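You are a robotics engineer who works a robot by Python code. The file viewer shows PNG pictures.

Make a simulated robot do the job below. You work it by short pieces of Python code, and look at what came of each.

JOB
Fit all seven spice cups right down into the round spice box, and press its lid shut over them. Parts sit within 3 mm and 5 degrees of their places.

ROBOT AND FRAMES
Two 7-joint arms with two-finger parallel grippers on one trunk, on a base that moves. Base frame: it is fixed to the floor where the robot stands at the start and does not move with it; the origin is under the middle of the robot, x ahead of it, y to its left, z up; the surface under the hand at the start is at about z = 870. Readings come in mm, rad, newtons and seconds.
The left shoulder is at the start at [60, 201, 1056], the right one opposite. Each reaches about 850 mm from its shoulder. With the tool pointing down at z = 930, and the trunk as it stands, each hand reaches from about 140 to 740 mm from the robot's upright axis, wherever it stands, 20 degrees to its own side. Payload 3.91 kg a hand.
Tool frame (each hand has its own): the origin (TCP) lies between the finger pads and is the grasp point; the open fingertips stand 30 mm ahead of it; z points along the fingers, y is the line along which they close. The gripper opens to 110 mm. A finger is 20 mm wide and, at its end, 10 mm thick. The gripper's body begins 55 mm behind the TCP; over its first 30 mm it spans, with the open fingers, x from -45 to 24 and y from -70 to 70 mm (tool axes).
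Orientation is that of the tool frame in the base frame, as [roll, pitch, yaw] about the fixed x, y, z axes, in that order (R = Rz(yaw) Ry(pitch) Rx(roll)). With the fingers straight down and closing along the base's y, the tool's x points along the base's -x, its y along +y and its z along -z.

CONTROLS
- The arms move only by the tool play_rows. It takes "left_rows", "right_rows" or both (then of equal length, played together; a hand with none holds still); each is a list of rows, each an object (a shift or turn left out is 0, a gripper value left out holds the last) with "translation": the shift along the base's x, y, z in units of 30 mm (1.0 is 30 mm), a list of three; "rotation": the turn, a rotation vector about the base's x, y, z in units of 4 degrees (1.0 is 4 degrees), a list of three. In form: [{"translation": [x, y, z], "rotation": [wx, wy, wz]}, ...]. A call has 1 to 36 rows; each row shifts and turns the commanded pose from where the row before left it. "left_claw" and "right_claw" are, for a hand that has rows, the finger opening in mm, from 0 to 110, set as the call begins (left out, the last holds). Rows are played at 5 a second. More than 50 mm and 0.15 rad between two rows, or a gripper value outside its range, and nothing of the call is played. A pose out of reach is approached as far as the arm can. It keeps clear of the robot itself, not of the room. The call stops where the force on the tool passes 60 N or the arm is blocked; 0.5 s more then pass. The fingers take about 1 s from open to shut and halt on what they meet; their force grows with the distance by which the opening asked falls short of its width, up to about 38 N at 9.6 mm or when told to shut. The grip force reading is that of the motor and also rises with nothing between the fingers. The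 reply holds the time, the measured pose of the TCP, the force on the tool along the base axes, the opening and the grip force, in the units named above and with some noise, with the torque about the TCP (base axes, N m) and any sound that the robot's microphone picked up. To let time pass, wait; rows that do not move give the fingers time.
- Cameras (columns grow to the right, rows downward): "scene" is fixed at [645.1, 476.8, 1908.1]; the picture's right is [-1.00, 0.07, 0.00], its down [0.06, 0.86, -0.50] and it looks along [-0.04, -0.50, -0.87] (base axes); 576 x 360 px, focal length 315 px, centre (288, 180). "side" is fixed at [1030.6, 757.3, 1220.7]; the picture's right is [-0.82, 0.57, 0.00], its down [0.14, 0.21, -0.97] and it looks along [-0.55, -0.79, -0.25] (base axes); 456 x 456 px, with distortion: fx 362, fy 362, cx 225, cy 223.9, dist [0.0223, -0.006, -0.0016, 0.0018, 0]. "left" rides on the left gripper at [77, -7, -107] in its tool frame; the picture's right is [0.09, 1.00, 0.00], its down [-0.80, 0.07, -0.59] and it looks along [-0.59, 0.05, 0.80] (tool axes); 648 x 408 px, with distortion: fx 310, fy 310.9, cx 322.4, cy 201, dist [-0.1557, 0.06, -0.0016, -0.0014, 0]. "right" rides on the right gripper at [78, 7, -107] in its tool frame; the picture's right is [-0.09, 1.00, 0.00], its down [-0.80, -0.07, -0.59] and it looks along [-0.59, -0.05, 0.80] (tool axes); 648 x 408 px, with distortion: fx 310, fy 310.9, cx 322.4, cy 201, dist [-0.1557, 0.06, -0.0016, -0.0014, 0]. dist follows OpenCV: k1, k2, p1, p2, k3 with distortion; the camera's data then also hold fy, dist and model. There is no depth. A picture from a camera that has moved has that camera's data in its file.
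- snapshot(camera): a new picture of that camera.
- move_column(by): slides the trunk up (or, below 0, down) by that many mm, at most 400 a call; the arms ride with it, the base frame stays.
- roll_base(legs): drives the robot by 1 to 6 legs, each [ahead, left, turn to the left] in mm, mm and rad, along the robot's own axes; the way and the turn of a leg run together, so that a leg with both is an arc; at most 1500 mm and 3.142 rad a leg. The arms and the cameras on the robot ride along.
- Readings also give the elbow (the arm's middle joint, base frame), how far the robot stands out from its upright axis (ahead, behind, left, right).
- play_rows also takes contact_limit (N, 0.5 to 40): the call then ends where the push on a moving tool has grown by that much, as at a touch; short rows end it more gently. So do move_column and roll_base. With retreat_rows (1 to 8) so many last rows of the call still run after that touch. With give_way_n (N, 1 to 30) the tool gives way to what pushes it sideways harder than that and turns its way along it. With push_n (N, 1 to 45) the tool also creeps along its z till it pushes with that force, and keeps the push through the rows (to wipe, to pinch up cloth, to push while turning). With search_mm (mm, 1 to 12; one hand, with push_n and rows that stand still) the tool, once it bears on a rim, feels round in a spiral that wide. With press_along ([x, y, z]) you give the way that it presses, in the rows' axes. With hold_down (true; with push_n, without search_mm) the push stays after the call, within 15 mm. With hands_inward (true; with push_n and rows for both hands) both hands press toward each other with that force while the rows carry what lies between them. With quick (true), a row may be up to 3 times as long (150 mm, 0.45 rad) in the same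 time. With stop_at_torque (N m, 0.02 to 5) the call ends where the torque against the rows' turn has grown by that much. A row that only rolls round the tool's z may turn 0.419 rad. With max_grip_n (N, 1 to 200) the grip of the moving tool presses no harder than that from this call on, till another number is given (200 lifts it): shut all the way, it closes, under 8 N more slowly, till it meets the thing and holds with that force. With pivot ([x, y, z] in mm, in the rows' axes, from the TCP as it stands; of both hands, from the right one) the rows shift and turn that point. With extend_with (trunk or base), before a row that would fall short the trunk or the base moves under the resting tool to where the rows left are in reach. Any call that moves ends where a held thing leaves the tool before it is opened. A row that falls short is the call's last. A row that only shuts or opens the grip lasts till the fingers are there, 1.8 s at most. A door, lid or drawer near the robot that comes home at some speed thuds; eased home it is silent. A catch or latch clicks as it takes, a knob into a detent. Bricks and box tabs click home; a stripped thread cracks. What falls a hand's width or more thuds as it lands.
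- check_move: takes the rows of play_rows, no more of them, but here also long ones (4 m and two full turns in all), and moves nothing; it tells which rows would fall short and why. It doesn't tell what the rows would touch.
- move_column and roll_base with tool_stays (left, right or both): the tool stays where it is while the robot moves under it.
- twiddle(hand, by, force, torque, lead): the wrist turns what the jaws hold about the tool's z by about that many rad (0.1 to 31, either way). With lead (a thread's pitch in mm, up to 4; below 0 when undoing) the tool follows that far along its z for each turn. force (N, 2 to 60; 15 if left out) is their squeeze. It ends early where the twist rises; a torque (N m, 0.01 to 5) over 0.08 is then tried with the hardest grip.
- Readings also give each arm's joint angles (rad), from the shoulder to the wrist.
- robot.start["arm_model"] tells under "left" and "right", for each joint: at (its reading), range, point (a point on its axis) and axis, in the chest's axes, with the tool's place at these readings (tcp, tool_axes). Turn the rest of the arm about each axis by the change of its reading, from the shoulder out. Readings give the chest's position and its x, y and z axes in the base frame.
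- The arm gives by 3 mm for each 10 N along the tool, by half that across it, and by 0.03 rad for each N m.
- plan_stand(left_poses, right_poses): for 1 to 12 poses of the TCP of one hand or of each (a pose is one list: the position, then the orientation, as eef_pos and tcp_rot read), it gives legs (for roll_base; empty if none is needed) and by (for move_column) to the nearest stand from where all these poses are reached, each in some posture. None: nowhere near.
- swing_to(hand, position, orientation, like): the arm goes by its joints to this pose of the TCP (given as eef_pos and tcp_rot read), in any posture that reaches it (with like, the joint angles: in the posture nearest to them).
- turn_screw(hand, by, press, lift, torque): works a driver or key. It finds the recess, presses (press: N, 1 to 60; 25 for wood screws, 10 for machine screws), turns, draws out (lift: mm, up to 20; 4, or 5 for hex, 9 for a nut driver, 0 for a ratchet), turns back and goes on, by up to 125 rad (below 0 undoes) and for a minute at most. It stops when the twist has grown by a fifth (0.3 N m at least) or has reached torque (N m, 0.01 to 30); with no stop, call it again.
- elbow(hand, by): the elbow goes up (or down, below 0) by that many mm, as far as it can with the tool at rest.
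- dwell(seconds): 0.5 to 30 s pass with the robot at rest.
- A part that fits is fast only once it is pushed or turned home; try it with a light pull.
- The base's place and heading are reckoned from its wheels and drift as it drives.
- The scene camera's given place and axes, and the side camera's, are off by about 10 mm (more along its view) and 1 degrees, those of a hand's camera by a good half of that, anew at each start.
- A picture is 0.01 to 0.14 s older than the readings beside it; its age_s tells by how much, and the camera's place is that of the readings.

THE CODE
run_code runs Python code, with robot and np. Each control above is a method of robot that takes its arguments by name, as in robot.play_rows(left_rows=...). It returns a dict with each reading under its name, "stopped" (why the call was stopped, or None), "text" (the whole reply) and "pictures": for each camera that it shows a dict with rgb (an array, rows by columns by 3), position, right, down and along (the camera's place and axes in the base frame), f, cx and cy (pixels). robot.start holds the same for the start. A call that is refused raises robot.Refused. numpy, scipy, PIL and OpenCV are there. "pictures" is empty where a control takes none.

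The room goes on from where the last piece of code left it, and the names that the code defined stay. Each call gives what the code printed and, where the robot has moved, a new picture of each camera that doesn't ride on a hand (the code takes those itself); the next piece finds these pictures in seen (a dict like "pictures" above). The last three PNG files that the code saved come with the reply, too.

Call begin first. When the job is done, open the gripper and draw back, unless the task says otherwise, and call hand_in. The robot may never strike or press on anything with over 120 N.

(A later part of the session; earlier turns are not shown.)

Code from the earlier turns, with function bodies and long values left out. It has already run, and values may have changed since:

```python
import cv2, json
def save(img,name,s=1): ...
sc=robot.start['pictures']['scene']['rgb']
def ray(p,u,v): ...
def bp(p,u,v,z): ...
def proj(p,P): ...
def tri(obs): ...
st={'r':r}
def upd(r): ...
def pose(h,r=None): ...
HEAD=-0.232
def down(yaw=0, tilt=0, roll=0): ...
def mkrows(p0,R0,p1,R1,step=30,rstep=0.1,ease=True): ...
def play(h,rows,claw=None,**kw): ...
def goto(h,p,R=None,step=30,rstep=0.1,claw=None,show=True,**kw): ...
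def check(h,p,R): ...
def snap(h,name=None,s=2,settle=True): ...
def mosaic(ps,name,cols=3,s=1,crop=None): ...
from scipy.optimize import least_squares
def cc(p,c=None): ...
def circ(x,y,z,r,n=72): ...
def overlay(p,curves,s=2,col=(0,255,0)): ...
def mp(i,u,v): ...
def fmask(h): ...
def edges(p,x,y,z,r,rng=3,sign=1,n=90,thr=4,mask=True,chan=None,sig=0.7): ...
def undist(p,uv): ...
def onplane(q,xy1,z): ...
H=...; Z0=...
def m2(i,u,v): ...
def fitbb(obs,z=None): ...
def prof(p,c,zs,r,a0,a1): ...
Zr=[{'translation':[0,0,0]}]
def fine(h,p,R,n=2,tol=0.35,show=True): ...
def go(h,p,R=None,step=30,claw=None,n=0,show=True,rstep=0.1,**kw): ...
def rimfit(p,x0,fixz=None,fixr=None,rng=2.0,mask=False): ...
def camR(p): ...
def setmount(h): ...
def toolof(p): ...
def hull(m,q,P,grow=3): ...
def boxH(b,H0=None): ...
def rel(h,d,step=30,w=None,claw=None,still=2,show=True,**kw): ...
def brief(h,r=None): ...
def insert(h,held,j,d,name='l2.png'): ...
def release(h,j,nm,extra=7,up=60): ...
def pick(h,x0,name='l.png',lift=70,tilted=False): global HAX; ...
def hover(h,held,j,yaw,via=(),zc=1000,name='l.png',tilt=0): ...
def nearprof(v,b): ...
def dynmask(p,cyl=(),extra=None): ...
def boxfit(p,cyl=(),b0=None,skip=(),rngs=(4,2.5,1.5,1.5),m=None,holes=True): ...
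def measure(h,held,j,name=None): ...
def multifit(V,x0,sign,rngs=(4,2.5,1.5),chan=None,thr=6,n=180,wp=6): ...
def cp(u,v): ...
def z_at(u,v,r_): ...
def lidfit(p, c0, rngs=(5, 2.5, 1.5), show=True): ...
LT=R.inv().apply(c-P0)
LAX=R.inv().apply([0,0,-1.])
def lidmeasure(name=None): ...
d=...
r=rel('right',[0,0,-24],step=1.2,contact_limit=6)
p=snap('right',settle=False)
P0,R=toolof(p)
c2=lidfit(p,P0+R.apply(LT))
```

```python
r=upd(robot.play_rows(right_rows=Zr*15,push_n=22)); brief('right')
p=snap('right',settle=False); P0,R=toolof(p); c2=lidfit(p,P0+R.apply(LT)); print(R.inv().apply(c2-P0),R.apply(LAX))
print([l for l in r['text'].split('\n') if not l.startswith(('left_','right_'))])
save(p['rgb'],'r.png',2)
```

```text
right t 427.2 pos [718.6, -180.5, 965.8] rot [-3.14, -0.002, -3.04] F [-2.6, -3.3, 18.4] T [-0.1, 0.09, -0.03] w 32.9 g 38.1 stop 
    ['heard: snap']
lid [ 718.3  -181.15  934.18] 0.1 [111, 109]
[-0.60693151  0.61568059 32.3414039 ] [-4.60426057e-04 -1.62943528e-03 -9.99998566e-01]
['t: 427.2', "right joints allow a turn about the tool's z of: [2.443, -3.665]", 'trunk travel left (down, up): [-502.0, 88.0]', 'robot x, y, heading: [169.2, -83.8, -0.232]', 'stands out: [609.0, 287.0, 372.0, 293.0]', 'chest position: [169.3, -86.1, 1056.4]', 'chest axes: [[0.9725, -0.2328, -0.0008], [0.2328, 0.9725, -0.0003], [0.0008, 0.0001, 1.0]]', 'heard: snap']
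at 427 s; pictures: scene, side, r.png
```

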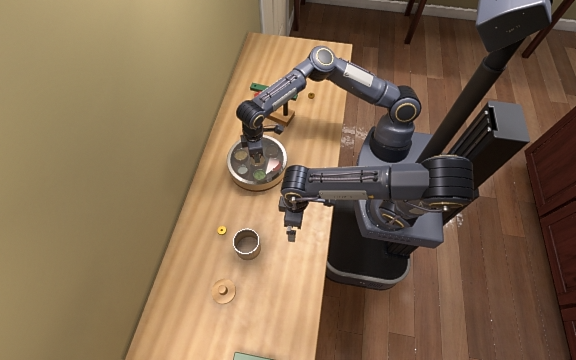

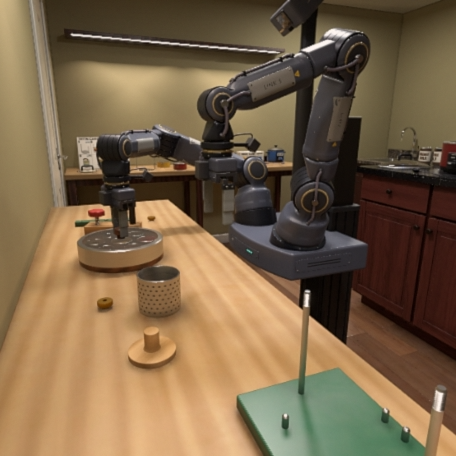

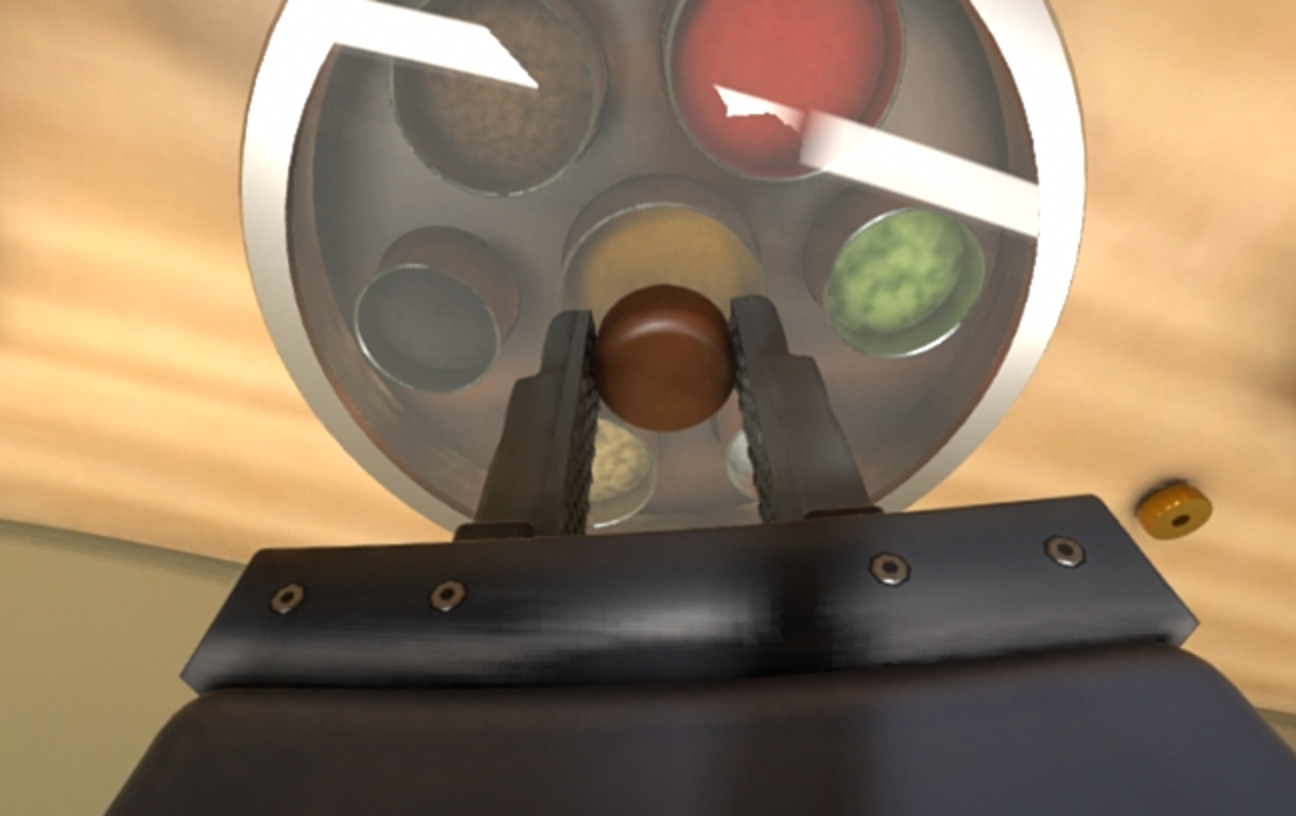

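```python
upd(robot.dwell(seconds=0.8)); brief('right')
for i in range(12):
    F=st['r']['right_contact_force'][2]
    if F<-6.5 or st['r']['right_eef_pos'][2]>968.5: break
    rel('right',[0,0,1.5 if F>4 else 0.6],still=4)
p=snap('right',settle=False); save(p['rgb'],'r.png',2)
r=upd(robot.play_rows(right_rows=Zr*15,push_n=25)); brief('right')
upd(robot.dwell(seconds=0.8)); brief('right')
```

```text
right t 428.0 pos [718.6, -180.4, 965.8] rot [-3.14, -0.002, -3.04] F [-2.5, -3.2, 17.2] T [-0.04, 0.07, 0.0] w 32.9 g 37.8 stop 
right t 429.1 pos [718.6, -180.4, 965.8] rot [-3.14, -0.002, -3.04] F [-2.3, -2.8, 14.0] T [0.05, 0.08, 0.05] w 32.9 g 37.7 stop 
right t 430.2 pos [718.6, -180.4, 965.8] rot [-3.14, -0.002, -3.04] F [-2.0, -3.0, 11.3] T [0.06, 0.03, 0.0] w 32.9 g 38.3 stop 
right t 431.3 pos [718.6, -180.4, 965.8] rot [-3.14, -0.002, -3.04] F [-1.3, -2.4, 9.4] T [0.05, 0.08, 0.01] w 32.9 g 38.0 stop 
right t 432.4 pos [718.6, -180.4, 965.8] rot [-3.14, -0.002, -3.04] F [-2.4, -2.6, 4.8] T [0.08, -0.03, 0.0] w 32.9 g 37.7 stop 
right t 433.5 pos [718.6, -180.4, 965.8] rot [-3.14, -0.002, -3.04] F [-0.8, -1.3, 4.1] T [0.07, 0.02, -0.01] w 32.9 g 37.7 stop 
right t 434.6 pos [718.7, -180.4, 965.8] rot [-3.14, -0.002, -3.04] F [-1.4, -1.2, -1.2] T [0.06, -0.04, 0.0] w 32.9 g 38.2 stop 
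right t 435.7 pos [718.7, -180.4, 965.8] rot [-3.14, -0.004, -3.04] F [-1.3, -1.8, -0.8] T [0.07, 0.0, -0.02] w 32.9 g 37.7 stop 
right t 436.8 pos [718.7, -180.4, 965.8] rot [-3.14, -0.004, -3.04] F [-1.2, -1.2, -3.5] T [0.05, -0.02, 0.0] w 32.9 g 37.8 stop 
right t 437.9 pos [718.7, -180.3, 965.8] rot [-3.14, -0.004, -3.04] F [-1.9, -2.1, -4.3] T [0.05, -0.04, 0.0] w 32.9 g 38.5 stop 
right t 439.0 pos [718.7, -180.3, 965.8] rot [-3.14, -0.004, -3.04] F [-0.4, -1.8, -6.9] T [0.05, 0.0, -0.01] w 32.9 g 37.7 stop 
right t 442.2 pos [718.7, -180.3, 965.8] rot [-3.138, -0.002, -3.039] F [-3.6, -3.4, 20.1] T [-0.08, 0.14, 0.07] w 32.9 g 37.7 stop 
right t 443.0 pos [718.7, -180.3, 965.8] rot [-3.138, -0.002, -3.039] F [-3.6, -4.3, 20.3] T [-0.03, 0.16, 0.04] w 32.9 g 37.9 stop
at 443 s; pictures: scene, side, r.png
```

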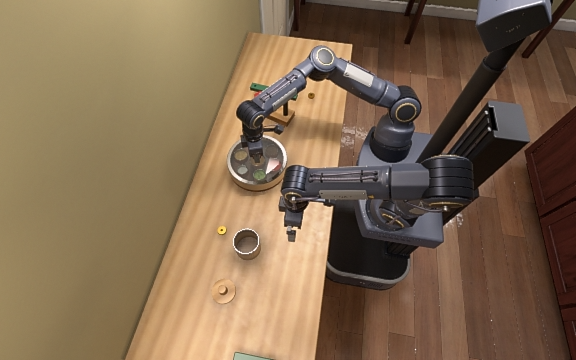

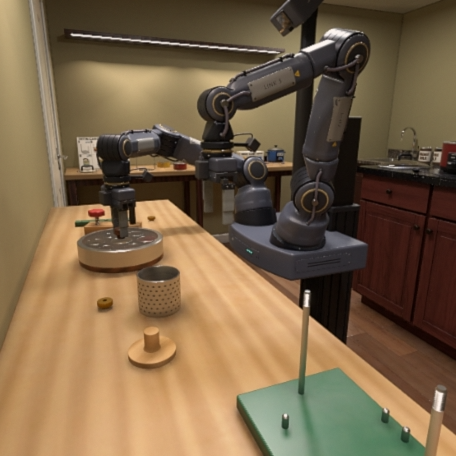

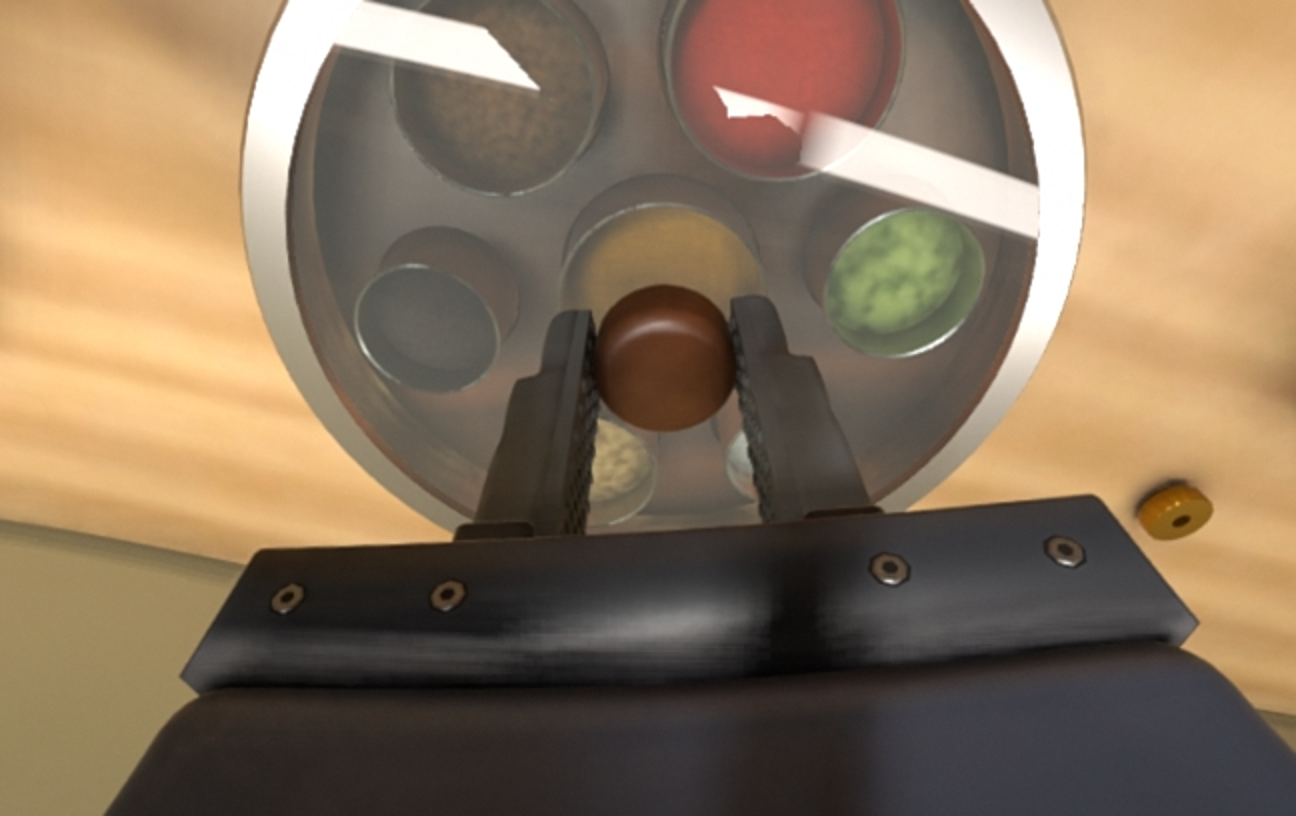

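```python
for i in range(8):
    F=st['r']['right_contact_force'][2]
    if F<2.5: break
    rel('right',[0,0,min(3,F/2.6)],still=4)
play('right',Zr*7,claw=70); brief('right')
rel('right',[0,0,40],step=8,contact_limit=4); rel('right',[0,0,50],step=20,claw=110)
go('right',[H[0,0]-50,H[0,1]-5,1030],down(0.1)); pa=snap('right',settle=False)
c2=lidfit(pa,[*H[0],934]); print(c2[:2]-H[0])
go('right',[480,-300,1110],down(HEAD),step=30)
yv=-1.1
go('left',[H[0,0]-150*np.cos(yv),H[0,1]-150*np.sin(yv),985],down(yv,0.35),step=25); pb=snap('left',settle=False)
save(pa['rgb'],'r.png',2); save(pb['rgb'][0:280,80:570],'l.png',3)
```

```text
right t 444.1 pos [718.7, -180.2, 965.8] rot [-3.138, -0.002, -3.039] F [-3.8, -3.3, 16.6] T [-0.02, 0.09, 0.04] w 32.9 g 37.5 stop 
right t 445.2 pos [718.7, -180.2, 965.8] rot [-3.138, -0.002, -3.039] F [-2.8, -2.9, 9.5] T [-0.03, 0.04, 0.04] w 32.9 g 37.9 stop 
right t 446.3 pos [718.8, -180.2, 965.8] rot [-3.138, -0.002, -3.039] F [-2.6, -2.7, 3.4] T [0.01, -0.02, -0.05] w 32.9 g 37.9 stop 
right t 447.4 pos [718.8, -180.2, 965.8] rot [-3.138, -0.003, -3.039] F [-2.8, -2.7, -0.3] T [-0.01, -0.01, -0.02] w 32.9 g 38.4 stop 
right t 450.2 pos [718.2, -179.4, 967.4] rot [-3.138, -0.004, -3.039] F [0.4, 0.1, 0.7] T [-0.03, 0.04, 0.01] w 69.6 g 0.1 stop 
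right t 452.6 pos [719.1, -180.5, 1004.4] rot [-3.138, -0.004, -3.039] F [0.0, -0.2, 0.1] T [-0.03, -0.01, 0.0] w 69.6 g 0.0 stop 
right t 454.2 pos [717.9, -180.5, 1054.6] rot [-3.138, -0.005, -3.039] F [0.2, -0.5, 1.4] T [-0.01, 0.0, -0.04] w 109.8 g 0.2 stop 
right t 455.4 pos [667.4, -186.1, 1029.9] rot [3.138, 0.005, -3.039] F [-0.3, -0.3, -0.2] T [-0.01, 0.0, 0.01] w 109.8 g 0.1 stop 
lid [ 717.48 -181.08  935.94] 0.08 [138, 143]
[-0.00632223  0.17770365]
right t 458.5 pos [481.1, -299.5, 1111.1] rot [-3.141, 0.003, 2.914] F [-0.2, 0.0, -0.3] T [0.01, 0.0, 0.0] w 109.8 g 0.1 stop 
left t 462.2 pos [648.7, -46.5, 984.3] rot [-3.14, 0.353, 2.042] F [-0.2, 0.2, -0.3] T [-0.03, 0.02, 0.01] w 110.1 g 0.1 stop
at 462 s; pictures: scene, side, r.png, l.png
```

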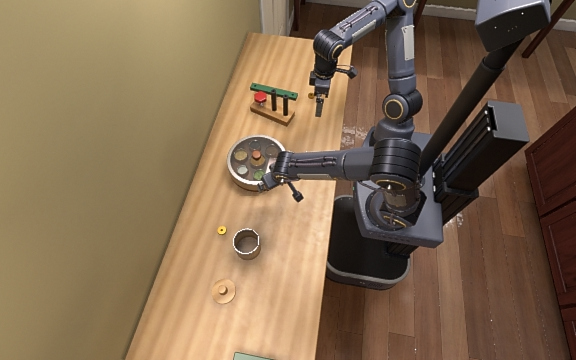

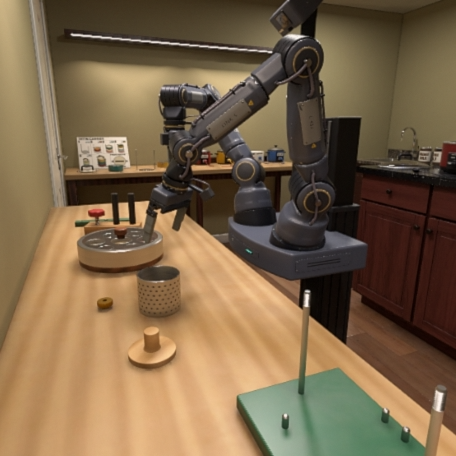

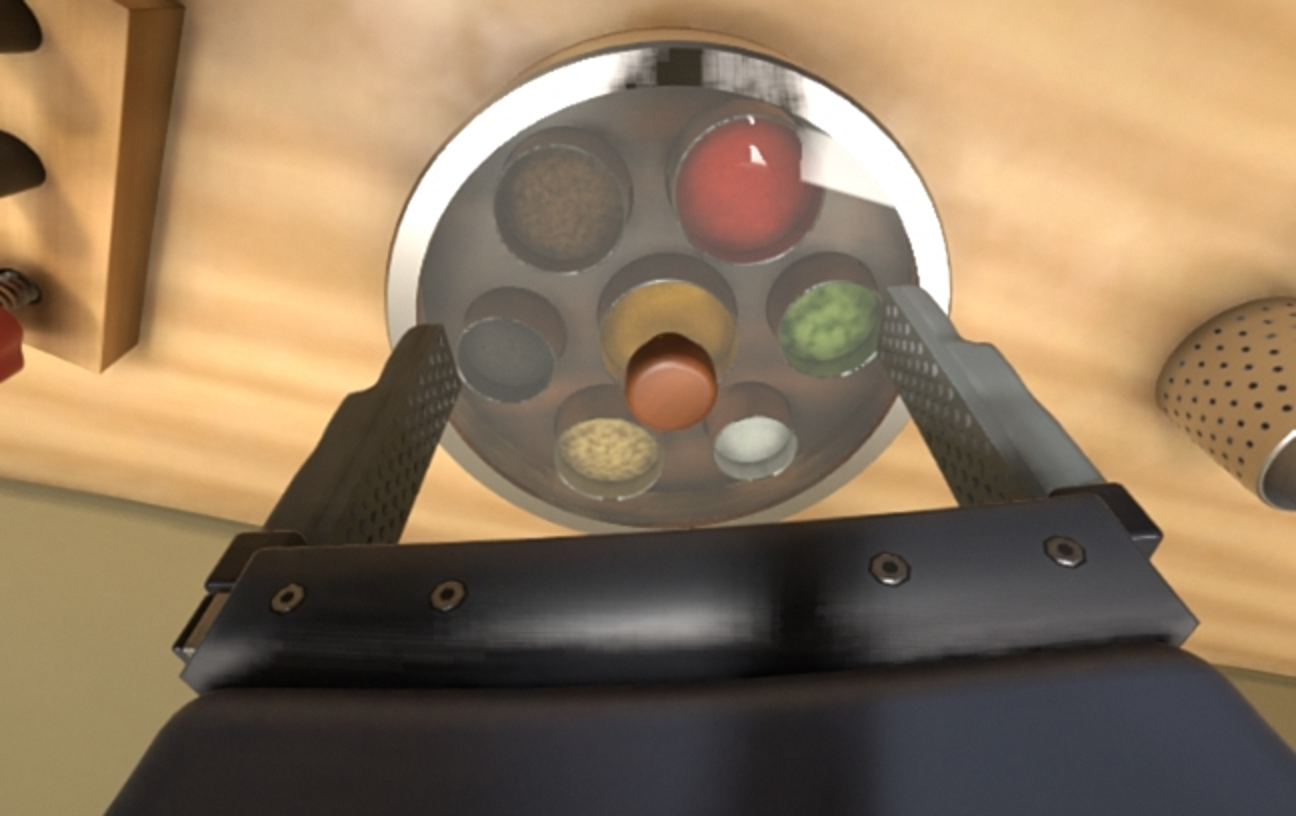

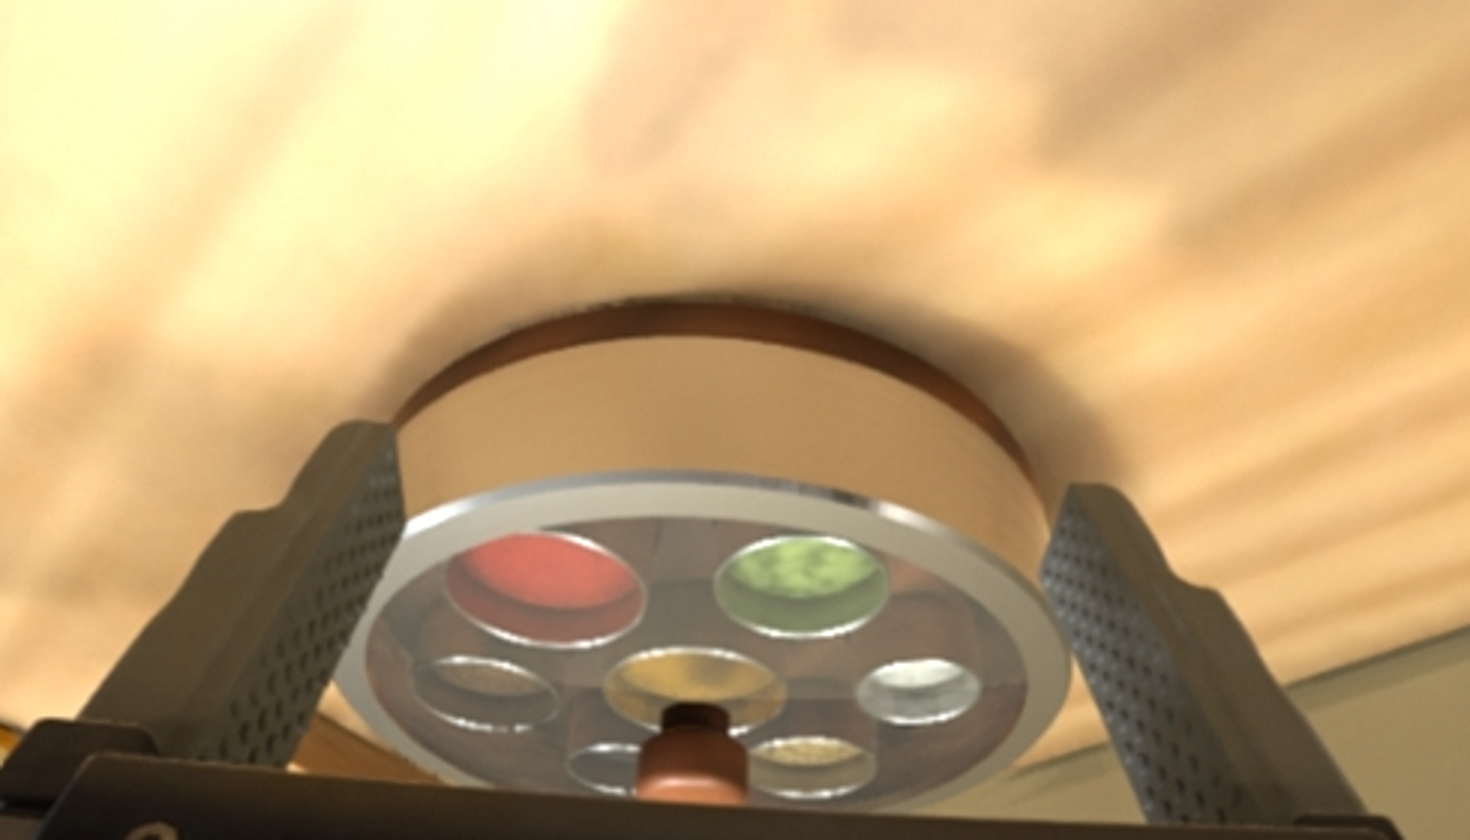

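```python
rel('left',[-20,20,70],step=20)
go('left',[500,130,1130],down(HEAD),step=30)
upd(robot.dwell(seconds=2)); brief('left'); brief('right')
e=robot.snapshot(camera='scene')['pictures']['scene']['rgb']
save(np.hstack([sc[20:360,150:360],e[20:360,150:360]]),'m.png',3.5)
```

```text
left t 463.9 pos [629.1, -27.4, 1054.5] rot [-3.14, 0.353, 2.042] F [0.0, 0.0, -0.9] T [0.0, -0.03, -0.02] w 110.1 g 0.0 stop 
left t 466.8 pos [499.6, 130.5, 1131.1] rot [3.141, 0.001, 2.911] F [0.0, 0.3, 0.2] T [0.02, -0.02, -0.01] w 110.1 g 0.1 stop 
left t 468.8 pos [499.7, 130.2, 1131.0] rot [3.141, -0.001, 2.909] F [-0.1, 0.9, 0.3] T [0.05, -0.02, 0.0] w 110.1 g 0.1 stop 
right t 468.8 pos [482.1, -300.1, 1109.1] rot [-3.141, 0.003, 2.914] F [0.8, -0.6, -0.2] T [0.02, 0.0, 0.04] w 109.8 g 0.0 stop
at 469 s; pictures: scene, side, m.png
```

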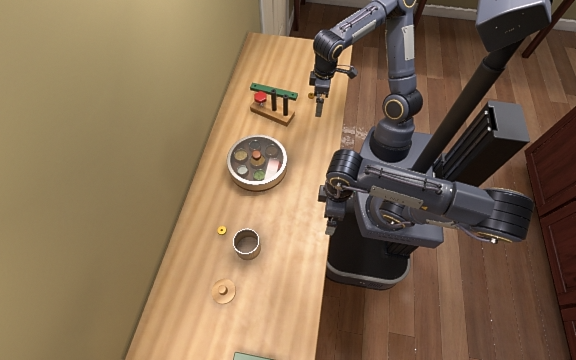

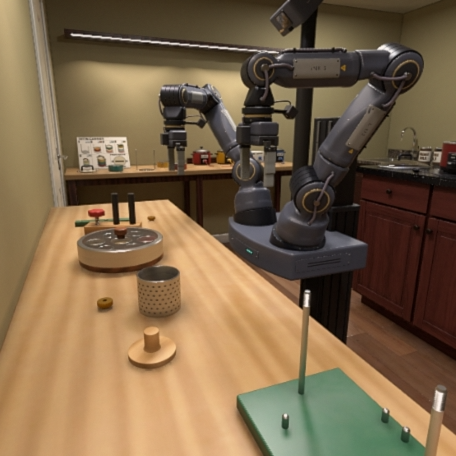

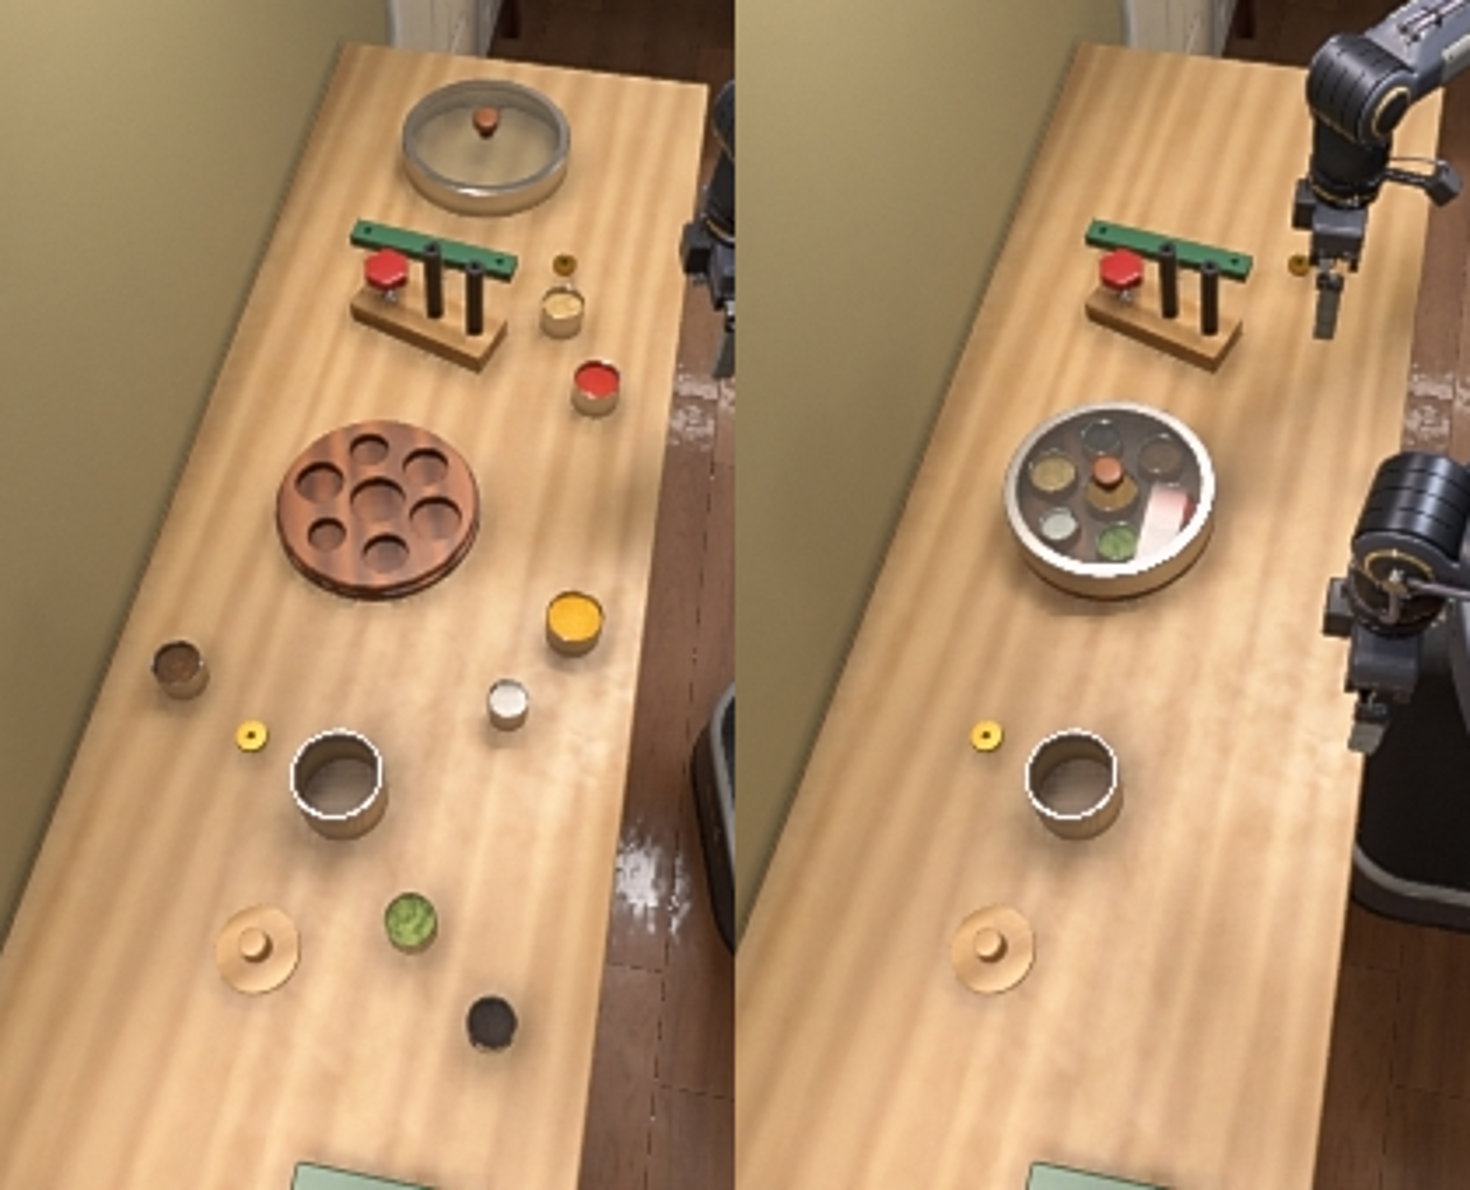

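Request:
hand_in()

```text
Handed in.
```

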